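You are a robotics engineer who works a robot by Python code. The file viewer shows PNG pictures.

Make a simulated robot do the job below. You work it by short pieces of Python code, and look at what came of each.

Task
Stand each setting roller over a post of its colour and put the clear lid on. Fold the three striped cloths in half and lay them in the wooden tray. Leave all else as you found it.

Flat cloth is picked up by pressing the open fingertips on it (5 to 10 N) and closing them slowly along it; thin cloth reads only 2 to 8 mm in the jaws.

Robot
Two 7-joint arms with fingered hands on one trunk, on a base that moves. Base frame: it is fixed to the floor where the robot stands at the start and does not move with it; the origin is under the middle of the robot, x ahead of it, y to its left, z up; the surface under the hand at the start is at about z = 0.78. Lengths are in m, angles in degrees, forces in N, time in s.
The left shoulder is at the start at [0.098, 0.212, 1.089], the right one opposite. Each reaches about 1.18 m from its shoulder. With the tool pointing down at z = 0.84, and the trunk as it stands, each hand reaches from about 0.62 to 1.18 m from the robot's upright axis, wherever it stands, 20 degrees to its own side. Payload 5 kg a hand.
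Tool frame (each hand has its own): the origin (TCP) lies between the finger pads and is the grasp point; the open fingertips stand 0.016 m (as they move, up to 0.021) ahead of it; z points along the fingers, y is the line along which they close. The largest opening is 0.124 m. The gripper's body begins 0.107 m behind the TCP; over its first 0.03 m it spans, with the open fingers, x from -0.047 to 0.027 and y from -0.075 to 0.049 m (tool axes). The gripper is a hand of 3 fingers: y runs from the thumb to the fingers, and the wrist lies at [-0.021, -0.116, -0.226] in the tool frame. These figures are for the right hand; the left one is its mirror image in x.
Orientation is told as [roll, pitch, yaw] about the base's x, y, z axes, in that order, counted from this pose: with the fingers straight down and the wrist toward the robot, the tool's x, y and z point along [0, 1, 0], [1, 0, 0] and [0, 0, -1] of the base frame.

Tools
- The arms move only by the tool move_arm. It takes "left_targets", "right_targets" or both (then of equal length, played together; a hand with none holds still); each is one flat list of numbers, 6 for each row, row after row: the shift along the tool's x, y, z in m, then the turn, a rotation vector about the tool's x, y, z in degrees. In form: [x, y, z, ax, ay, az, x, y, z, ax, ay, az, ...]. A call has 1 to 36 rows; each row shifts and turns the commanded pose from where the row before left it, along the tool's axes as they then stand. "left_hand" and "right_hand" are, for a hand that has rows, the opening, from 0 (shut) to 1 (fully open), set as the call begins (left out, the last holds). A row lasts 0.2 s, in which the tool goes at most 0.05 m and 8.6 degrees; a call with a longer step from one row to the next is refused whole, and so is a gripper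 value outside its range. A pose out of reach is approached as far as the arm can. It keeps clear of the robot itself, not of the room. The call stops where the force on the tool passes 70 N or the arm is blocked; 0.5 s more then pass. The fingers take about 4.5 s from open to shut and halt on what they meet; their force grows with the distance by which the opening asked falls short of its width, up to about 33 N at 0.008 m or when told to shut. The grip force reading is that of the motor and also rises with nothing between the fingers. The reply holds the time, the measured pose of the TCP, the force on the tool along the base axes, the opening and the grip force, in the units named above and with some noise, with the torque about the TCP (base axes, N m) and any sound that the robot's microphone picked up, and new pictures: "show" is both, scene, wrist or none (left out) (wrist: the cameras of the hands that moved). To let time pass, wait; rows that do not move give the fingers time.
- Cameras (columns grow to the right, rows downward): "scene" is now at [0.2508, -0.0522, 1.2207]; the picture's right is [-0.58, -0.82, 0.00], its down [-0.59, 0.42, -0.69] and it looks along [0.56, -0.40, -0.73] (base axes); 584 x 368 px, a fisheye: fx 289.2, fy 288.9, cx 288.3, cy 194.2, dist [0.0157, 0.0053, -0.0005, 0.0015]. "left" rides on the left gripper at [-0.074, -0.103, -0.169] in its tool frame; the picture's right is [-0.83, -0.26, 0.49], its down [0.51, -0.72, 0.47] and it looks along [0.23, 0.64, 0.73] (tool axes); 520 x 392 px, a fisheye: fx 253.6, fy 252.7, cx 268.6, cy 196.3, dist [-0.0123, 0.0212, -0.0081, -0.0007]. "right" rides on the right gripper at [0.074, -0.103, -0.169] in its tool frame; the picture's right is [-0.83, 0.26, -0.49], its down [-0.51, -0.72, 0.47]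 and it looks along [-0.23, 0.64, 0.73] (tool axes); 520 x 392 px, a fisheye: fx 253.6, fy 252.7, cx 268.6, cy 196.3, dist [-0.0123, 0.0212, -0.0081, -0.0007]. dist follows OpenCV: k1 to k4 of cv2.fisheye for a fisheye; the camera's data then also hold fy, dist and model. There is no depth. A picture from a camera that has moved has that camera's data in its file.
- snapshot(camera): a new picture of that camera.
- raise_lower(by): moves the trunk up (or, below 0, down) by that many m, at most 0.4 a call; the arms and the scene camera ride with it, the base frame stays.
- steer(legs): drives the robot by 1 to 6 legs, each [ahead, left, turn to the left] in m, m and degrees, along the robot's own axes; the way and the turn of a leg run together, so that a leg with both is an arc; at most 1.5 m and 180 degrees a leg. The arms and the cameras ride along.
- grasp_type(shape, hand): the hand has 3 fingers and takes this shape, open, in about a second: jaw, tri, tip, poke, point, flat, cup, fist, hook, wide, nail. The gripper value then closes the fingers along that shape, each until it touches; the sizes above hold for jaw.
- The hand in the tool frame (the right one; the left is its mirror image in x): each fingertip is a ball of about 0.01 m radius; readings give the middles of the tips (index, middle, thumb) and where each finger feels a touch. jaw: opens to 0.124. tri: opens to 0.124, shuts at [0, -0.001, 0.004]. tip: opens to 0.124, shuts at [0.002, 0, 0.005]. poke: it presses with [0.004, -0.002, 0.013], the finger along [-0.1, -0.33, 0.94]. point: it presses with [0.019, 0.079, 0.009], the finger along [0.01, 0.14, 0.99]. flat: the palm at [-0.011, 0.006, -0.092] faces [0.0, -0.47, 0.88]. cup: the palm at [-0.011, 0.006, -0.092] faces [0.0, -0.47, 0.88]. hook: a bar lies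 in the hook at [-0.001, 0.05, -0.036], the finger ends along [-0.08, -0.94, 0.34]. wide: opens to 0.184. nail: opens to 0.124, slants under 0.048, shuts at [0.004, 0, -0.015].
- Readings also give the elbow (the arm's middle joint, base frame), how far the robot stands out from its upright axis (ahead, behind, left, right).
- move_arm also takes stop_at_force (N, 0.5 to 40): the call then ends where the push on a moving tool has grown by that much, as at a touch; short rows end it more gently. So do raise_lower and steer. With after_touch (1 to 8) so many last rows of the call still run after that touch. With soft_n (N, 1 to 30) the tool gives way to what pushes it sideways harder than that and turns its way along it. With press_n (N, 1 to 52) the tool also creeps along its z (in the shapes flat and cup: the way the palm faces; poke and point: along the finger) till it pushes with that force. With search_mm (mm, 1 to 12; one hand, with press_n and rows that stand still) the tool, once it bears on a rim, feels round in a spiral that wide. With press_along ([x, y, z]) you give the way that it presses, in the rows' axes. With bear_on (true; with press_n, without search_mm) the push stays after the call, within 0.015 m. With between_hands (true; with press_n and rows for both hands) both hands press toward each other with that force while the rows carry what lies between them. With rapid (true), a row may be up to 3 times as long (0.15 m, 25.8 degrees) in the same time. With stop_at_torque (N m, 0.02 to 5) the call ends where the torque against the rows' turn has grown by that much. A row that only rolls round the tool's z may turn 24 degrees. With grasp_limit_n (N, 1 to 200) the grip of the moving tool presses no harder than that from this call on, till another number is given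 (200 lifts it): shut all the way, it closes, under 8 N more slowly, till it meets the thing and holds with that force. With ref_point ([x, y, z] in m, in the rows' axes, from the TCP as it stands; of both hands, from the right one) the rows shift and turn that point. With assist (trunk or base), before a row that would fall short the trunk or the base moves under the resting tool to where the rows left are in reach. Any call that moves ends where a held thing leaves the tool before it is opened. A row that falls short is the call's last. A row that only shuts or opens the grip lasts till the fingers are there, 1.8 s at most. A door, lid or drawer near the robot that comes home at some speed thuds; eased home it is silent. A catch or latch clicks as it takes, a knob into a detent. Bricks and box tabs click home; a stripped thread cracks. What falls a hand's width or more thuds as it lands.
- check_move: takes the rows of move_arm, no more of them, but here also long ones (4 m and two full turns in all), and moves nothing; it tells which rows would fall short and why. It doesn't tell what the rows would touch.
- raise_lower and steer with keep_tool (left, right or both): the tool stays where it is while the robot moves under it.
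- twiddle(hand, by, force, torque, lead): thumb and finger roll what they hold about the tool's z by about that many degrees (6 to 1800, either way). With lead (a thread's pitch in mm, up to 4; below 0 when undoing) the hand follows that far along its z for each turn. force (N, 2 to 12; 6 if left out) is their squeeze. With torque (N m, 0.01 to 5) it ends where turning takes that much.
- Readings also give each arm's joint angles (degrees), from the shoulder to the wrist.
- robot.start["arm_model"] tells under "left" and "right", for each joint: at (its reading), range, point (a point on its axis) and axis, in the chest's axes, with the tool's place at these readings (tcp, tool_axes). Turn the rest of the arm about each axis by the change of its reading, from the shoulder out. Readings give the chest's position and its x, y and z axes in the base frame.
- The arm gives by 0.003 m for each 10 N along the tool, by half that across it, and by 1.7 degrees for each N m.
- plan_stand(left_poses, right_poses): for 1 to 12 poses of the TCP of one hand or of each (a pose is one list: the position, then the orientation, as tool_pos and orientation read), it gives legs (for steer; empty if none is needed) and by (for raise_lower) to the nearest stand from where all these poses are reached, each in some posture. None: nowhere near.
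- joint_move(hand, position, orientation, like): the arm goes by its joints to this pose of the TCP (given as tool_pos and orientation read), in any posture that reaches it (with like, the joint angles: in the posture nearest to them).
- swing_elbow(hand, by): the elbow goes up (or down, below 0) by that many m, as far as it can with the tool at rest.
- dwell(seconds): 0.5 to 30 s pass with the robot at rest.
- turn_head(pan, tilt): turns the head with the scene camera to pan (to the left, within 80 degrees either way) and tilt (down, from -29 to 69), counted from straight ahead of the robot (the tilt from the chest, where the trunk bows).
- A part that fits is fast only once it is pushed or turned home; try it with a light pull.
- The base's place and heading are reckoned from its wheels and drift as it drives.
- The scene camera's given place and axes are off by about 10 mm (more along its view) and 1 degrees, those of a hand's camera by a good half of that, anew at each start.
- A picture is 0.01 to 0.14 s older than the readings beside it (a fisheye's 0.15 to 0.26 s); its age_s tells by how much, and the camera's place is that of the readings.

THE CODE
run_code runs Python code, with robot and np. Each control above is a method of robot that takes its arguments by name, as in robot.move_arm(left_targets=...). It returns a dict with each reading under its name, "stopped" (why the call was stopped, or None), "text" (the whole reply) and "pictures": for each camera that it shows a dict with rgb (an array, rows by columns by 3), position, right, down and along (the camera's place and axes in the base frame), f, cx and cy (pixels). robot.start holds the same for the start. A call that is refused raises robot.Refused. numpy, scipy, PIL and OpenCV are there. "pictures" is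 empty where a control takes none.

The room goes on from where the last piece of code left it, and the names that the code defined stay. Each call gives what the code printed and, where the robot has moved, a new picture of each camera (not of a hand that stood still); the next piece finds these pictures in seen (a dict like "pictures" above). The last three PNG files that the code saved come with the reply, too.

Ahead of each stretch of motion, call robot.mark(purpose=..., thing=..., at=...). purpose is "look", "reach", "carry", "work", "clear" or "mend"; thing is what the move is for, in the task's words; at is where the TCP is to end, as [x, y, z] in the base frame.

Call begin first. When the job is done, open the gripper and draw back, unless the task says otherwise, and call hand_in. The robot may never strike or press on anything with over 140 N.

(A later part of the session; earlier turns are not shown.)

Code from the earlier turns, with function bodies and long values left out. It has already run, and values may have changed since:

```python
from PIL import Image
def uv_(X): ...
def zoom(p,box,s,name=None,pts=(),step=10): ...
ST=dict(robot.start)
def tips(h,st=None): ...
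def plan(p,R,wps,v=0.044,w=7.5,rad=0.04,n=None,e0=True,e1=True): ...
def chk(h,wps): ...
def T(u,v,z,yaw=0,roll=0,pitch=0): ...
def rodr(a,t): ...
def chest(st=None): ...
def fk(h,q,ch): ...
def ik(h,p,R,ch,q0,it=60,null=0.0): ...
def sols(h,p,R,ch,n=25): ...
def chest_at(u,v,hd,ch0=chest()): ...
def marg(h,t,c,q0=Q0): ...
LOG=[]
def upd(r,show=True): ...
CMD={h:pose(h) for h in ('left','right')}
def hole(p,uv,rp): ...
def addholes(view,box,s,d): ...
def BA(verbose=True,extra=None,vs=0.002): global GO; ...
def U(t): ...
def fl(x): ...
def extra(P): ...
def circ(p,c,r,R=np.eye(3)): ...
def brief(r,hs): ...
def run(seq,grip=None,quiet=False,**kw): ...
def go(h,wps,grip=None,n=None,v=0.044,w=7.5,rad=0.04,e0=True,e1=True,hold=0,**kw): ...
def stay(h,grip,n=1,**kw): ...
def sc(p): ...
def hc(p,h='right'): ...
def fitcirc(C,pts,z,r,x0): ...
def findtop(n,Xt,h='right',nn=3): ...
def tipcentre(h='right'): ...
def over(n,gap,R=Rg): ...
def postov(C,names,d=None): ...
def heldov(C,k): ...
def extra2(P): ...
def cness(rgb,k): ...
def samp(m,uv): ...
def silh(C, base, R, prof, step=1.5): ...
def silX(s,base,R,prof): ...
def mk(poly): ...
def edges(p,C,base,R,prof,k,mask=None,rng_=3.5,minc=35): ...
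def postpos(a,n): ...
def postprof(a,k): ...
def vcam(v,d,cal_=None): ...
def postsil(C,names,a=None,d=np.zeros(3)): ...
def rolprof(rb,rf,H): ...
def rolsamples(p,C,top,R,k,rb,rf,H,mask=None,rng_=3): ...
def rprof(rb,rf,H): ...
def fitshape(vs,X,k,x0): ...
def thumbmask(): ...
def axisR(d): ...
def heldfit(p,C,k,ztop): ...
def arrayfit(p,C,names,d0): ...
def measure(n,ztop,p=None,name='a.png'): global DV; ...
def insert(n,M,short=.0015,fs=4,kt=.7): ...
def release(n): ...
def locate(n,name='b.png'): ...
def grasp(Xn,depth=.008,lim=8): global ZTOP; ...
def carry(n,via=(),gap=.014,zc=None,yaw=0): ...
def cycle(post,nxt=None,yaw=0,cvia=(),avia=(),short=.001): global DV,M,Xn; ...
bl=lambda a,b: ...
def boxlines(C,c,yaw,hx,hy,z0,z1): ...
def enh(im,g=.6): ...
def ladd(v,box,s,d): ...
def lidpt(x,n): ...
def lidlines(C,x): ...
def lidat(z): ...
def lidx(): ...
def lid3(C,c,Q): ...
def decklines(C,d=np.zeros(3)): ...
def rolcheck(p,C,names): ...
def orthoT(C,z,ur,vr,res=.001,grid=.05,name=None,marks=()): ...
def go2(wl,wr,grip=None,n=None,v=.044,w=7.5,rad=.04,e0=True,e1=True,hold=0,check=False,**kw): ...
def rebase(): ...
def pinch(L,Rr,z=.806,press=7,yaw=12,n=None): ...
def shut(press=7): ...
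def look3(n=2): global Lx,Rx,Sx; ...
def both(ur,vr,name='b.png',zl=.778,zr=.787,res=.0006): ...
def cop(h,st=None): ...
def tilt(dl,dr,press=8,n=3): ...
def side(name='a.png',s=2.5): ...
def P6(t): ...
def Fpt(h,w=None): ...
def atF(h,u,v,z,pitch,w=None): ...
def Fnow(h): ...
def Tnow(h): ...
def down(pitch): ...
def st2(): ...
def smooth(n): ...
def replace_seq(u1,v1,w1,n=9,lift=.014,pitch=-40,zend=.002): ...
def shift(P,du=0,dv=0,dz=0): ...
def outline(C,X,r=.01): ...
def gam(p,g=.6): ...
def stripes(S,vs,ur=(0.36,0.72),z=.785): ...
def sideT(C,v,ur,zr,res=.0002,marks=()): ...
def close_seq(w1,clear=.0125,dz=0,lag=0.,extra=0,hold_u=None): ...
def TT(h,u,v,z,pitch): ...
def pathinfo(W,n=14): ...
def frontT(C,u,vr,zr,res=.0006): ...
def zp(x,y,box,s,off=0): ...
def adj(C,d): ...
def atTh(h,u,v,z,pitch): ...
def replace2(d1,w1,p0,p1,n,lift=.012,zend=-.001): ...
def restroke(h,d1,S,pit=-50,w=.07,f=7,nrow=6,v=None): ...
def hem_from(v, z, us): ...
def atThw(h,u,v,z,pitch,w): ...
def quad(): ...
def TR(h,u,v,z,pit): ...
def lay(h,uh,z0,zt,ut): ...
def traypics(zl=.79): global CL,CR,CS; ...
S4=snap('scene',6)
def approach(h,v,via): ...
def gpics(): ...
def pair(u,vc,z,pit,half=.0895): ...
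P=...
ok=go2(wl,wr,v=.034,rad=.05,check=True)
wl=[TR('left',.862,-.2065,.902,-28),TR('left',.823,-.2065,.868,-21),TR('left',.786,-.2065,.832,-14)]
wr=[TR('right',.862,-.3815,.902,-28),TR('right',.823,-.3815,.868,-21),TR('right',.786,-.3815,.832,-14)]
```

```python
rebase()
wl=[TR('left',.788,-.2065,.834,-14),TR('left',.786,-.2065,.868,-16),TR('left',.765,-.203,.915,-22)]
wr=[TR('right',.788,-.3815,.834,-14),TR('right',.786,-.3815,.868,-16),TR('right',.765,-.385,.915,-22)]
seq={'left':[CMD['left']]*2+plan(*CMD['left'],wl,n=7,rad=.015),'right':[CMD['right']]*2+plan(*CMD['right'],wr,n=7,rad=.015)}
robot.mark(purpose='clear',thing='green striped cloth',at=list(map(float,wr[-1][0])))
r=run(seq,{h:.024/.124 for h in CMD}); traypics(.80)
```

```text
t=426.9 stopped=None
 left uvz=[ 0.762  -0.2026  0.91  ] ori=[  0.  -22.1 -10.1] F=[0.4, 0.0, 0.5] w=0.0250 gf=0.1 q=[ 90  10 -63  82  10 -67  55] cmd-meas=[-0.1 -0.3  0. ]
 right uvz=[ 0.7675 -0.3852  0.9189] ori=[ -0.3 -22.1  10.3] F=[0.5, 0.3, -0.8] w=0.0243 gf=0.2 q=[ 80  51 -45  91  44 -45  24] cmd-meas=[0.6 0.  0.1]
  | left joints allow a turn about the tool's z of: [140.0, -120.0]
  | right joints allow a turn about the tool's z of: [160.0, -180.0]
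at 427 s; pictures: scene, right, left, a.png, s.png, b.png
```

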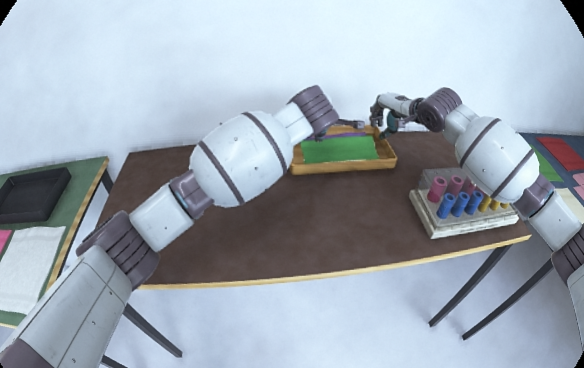

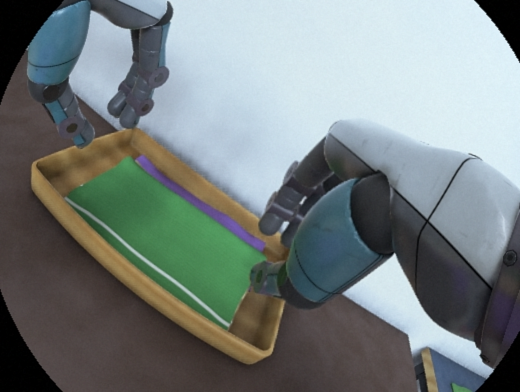

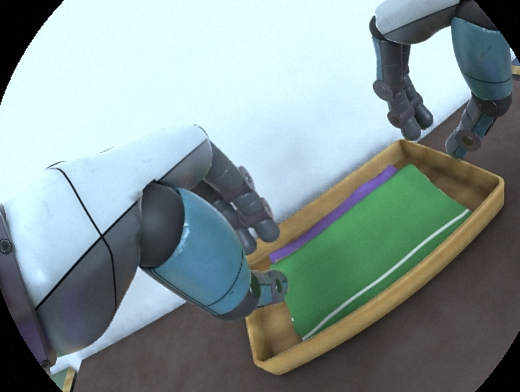

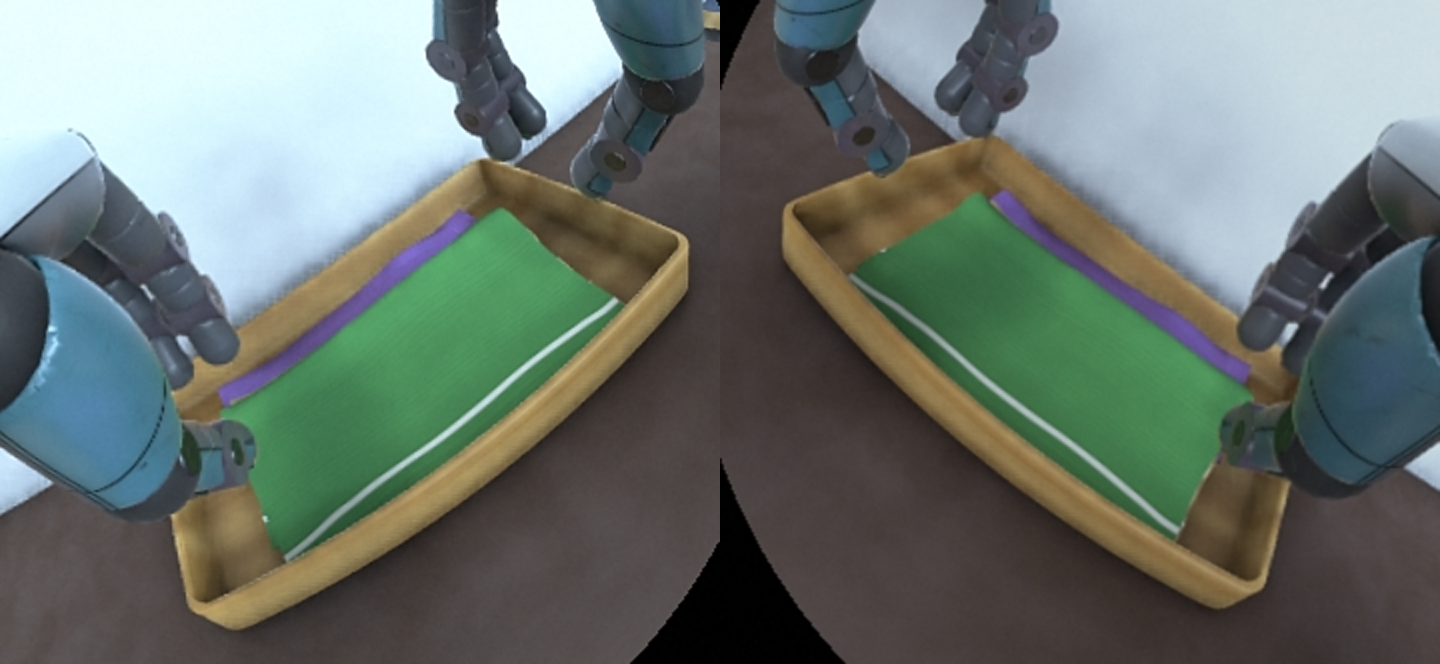

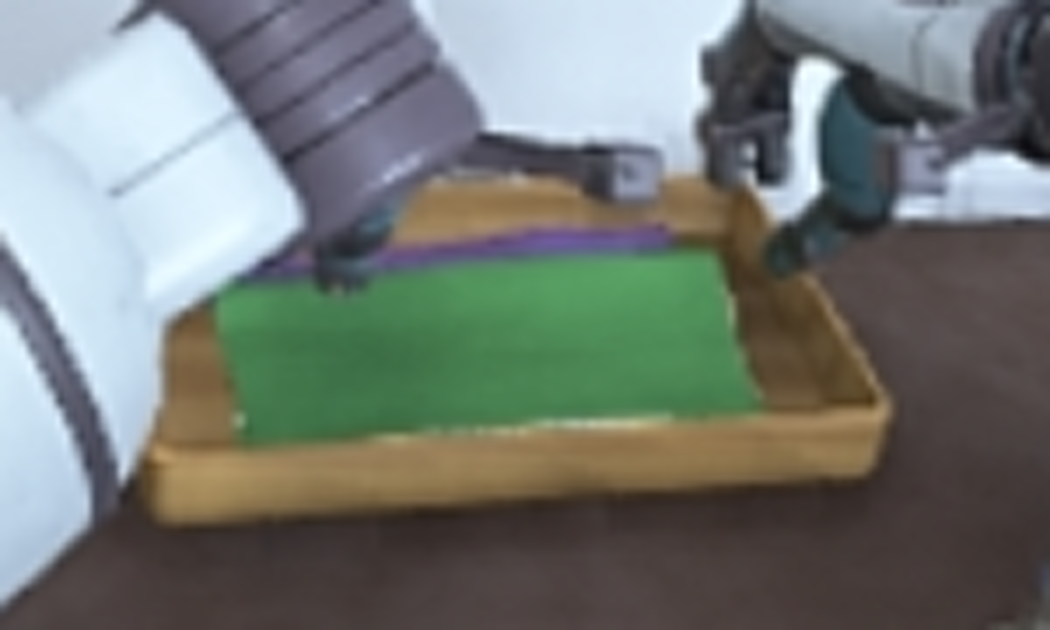

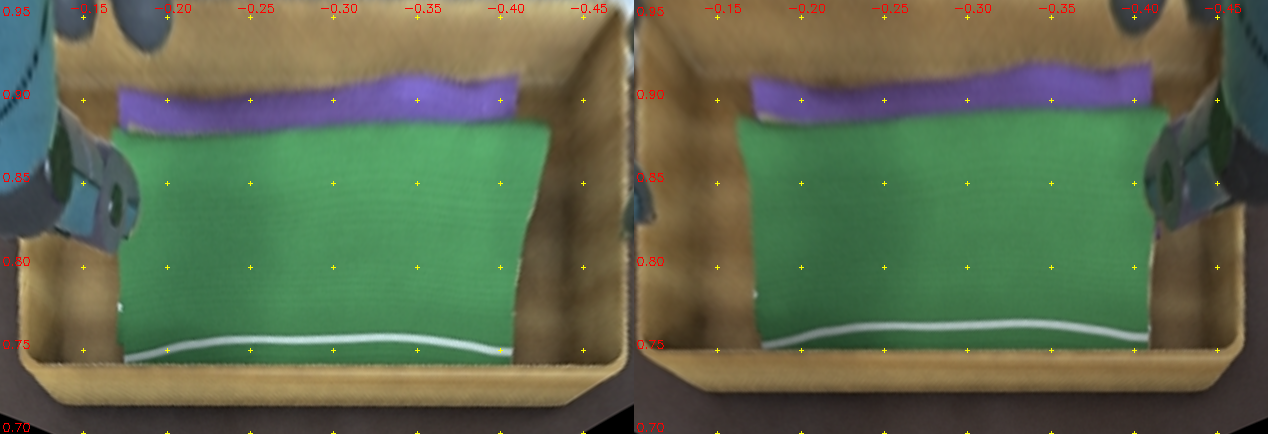

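```python
rebase()
print(uv_(np.array(ST['right_elbow'])).round(3),uv_(np.array(ST['left_elbow'])).round(3))
wl=[TR('left',.70,-.14,.975,-28),TR('left',.58,.06,1.0,-35)]
wr=[TR('right',.70,-.37,.985,-28),TR('right',.58,-.24,1.0,-35)]
ok=go2(wl,wr,v=.035,rad=.06,check=True); pathinfo({'right':wr},5)
if ok:
    robot.mark(purpose='clear',thing='wooden tray',at=list(map(float,wr[-1][0])))
    r=go2(wl,wr,grip=.07/.124,v=.035,rad=.06,grasp_limit_n=200)
    look3(5); CL,CR,CS=hc(Lx,'left'),hc(Rx),sc(Sx)
    Image.fromarray(zoom(Sx,(0,60,584,368),2.3)).save('s.png')
    Image.fromarray(np.hstack([zoom(Lx,(0,0,520,392),1.4),zoom(Rx,(0,0,520,392),1.4)])).save('a.png')
```

```text
[ 0.18  -0.613  1.015] [0.342 0.215 0.98 ]
every row is in reach
left fingertips at the last pose, as now bent (base frame): [[0.568, -0.185, 1.003], [0.582, -0.164, 1.003], [0.541, -0.157, 0.979]]
right fingertips at the last pose, as now bent (base frame): [[0.469, -0.443, 1.013], [0.463, -0.466, 1.013], [0.43, -0.442, 0.989]]
right
   ([0.732, -0.377, 0.958], 44, 0, [0.54, -0.43, 1.11], [0.15, -0.63, 1.02])
   ([0.693, -0.357, 0.988], 36, 0, [0.49, -0.41, 1.13], [0.13, -0.65, 1.03])
   ([0.656, -0.319, 0.995], 28, 0, [0.45, -0.38, 1.13], [0.12, -0.65, 1.02])
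   ([0.619, -0.279, 0.999], 21, 0, [0.41, -0.34, 1.13], [0.11, -0.65, 1.0])
   ([0.583, -0.24, 1.004], 14, 0, [0.37, -0.3, 1.12], [0.11, -0.64, 0.99])
t=429.8 stopped=None
 left uvz=[0.5764 0.0596 0.9945] ori=[ -0.3 -34.8 -10. ] F=[0.5, 0.4, 0.8] w=0.0670 gf=0.1 q=[ 76  48 -53 130   8 -69  61] cmd-meas=[0.8 0.2 0.5]
 right uvz=[ 0.5831 -0.2404  1.0048] ori=[  0.1 -34.8   9.7] F=[0.5, 1.2, -1.0] w=0.0680 gf=0.1 q=[ 66  55 -38 130  16 -61  53] cmd-meas=[ 0.   0.4 -0.8]
  | left joints allow a turn about the tool's z of: [280.0, -110.0]
  | right joints allow a turn about the tool's z of: [70.0, -240.0]
at 430 s; pictures: scene, right, left, s.png, a.png
```

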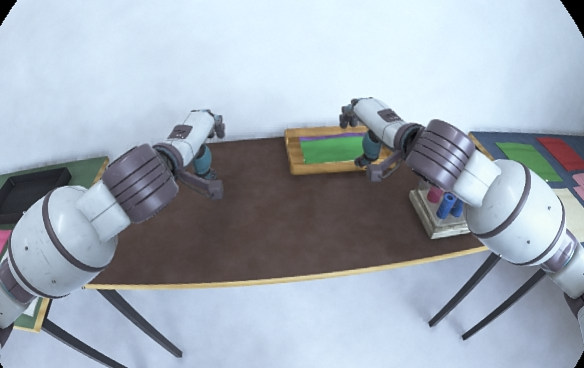

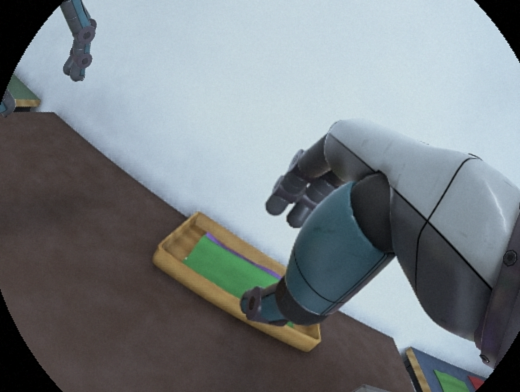

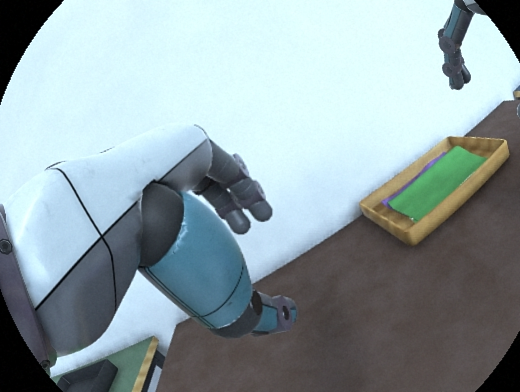

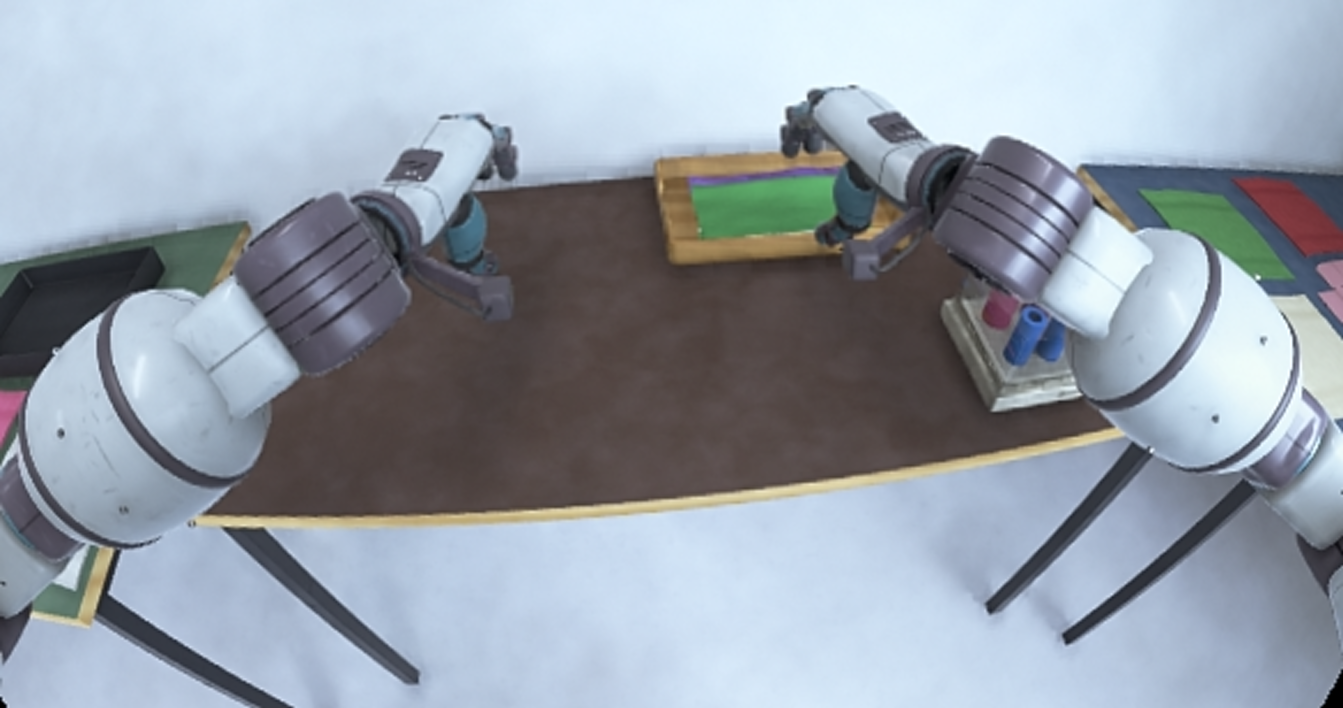

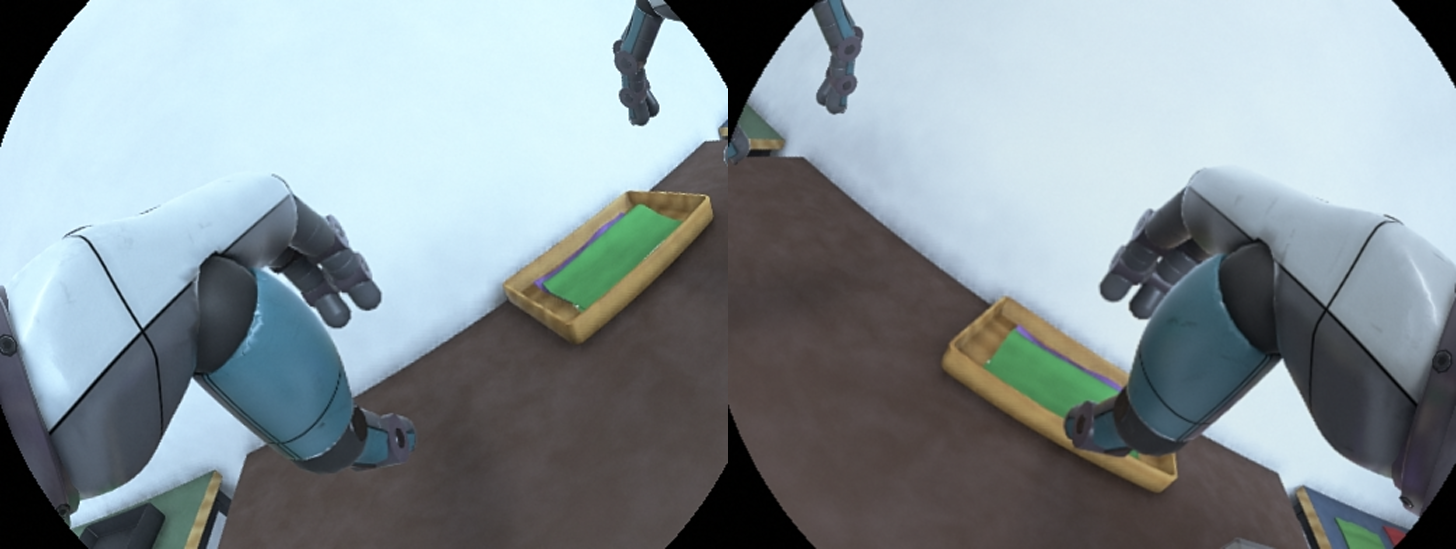

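```python
Image.fromarray(np.vstack([np.hstack([zoom(S4,(400,160,490,245),7),zoom(Sx,(400,160,490,245),7)])])).save('s.png')
Image.fromarray(np.hstack([zoom(Lx,(350,120,520,260),4),zoom(Rx,(145,205,325,345),4)])).save('a.png')
print([l for t in LOG[-60:] for l in t.split('\n') if 'sound' in l.lower() or 'thud' in l.lower() or 'bump' in l.lower()])
```

```text
[]
at 430 s; pictures: s.png, a.png
```

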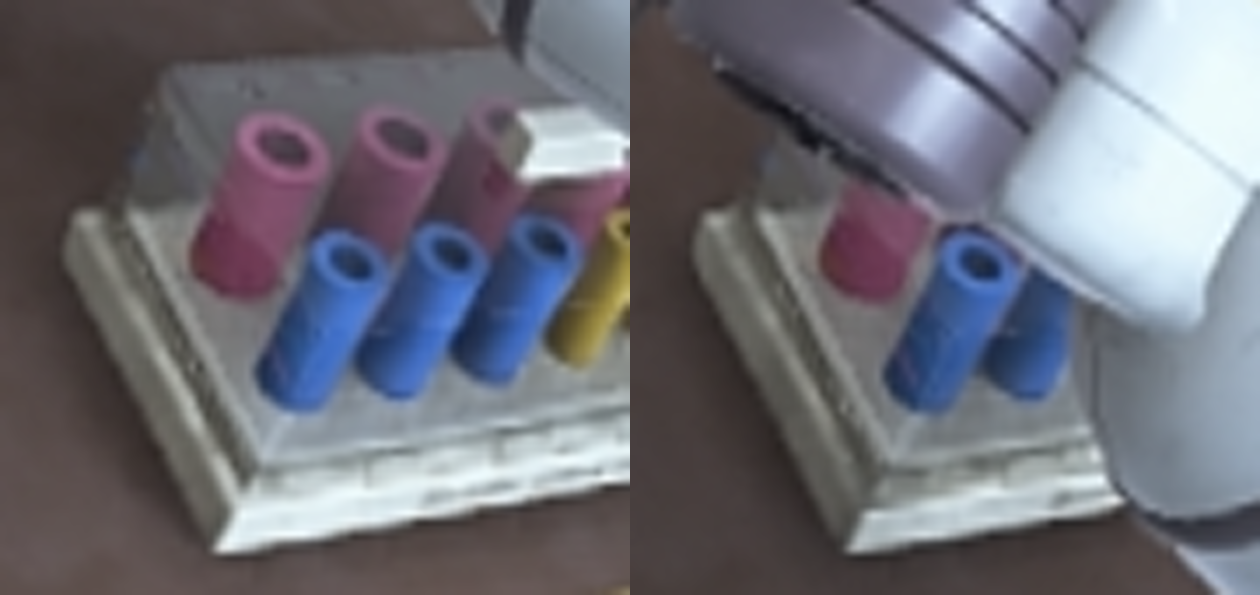

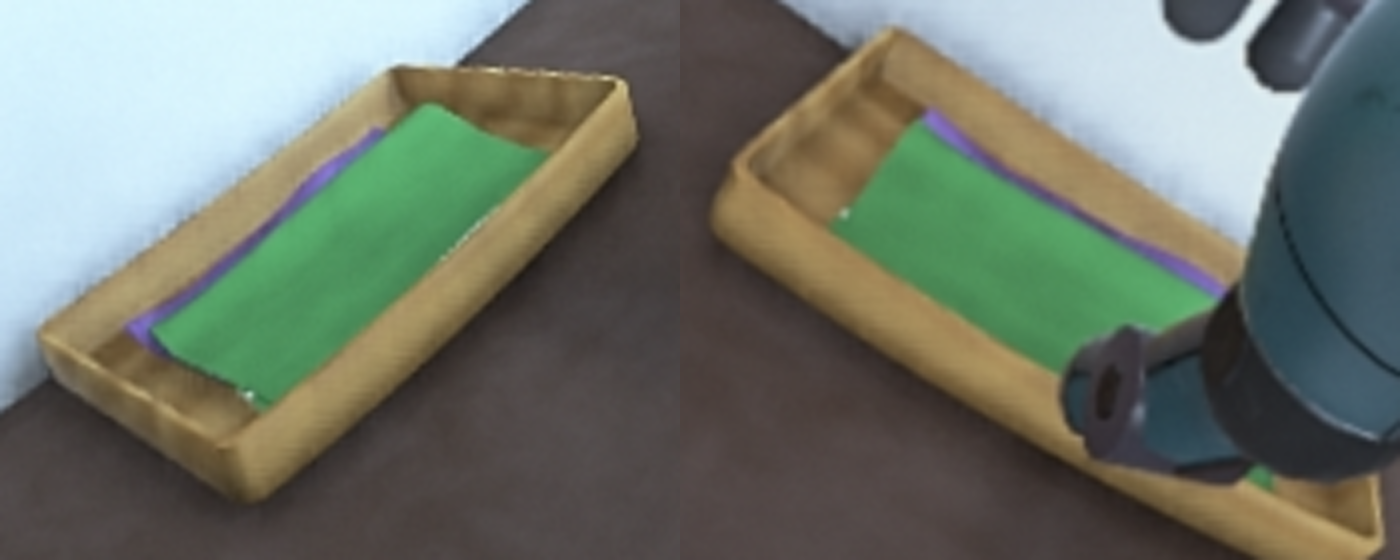

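Request:
hand_in()

```text
Handed in.
```

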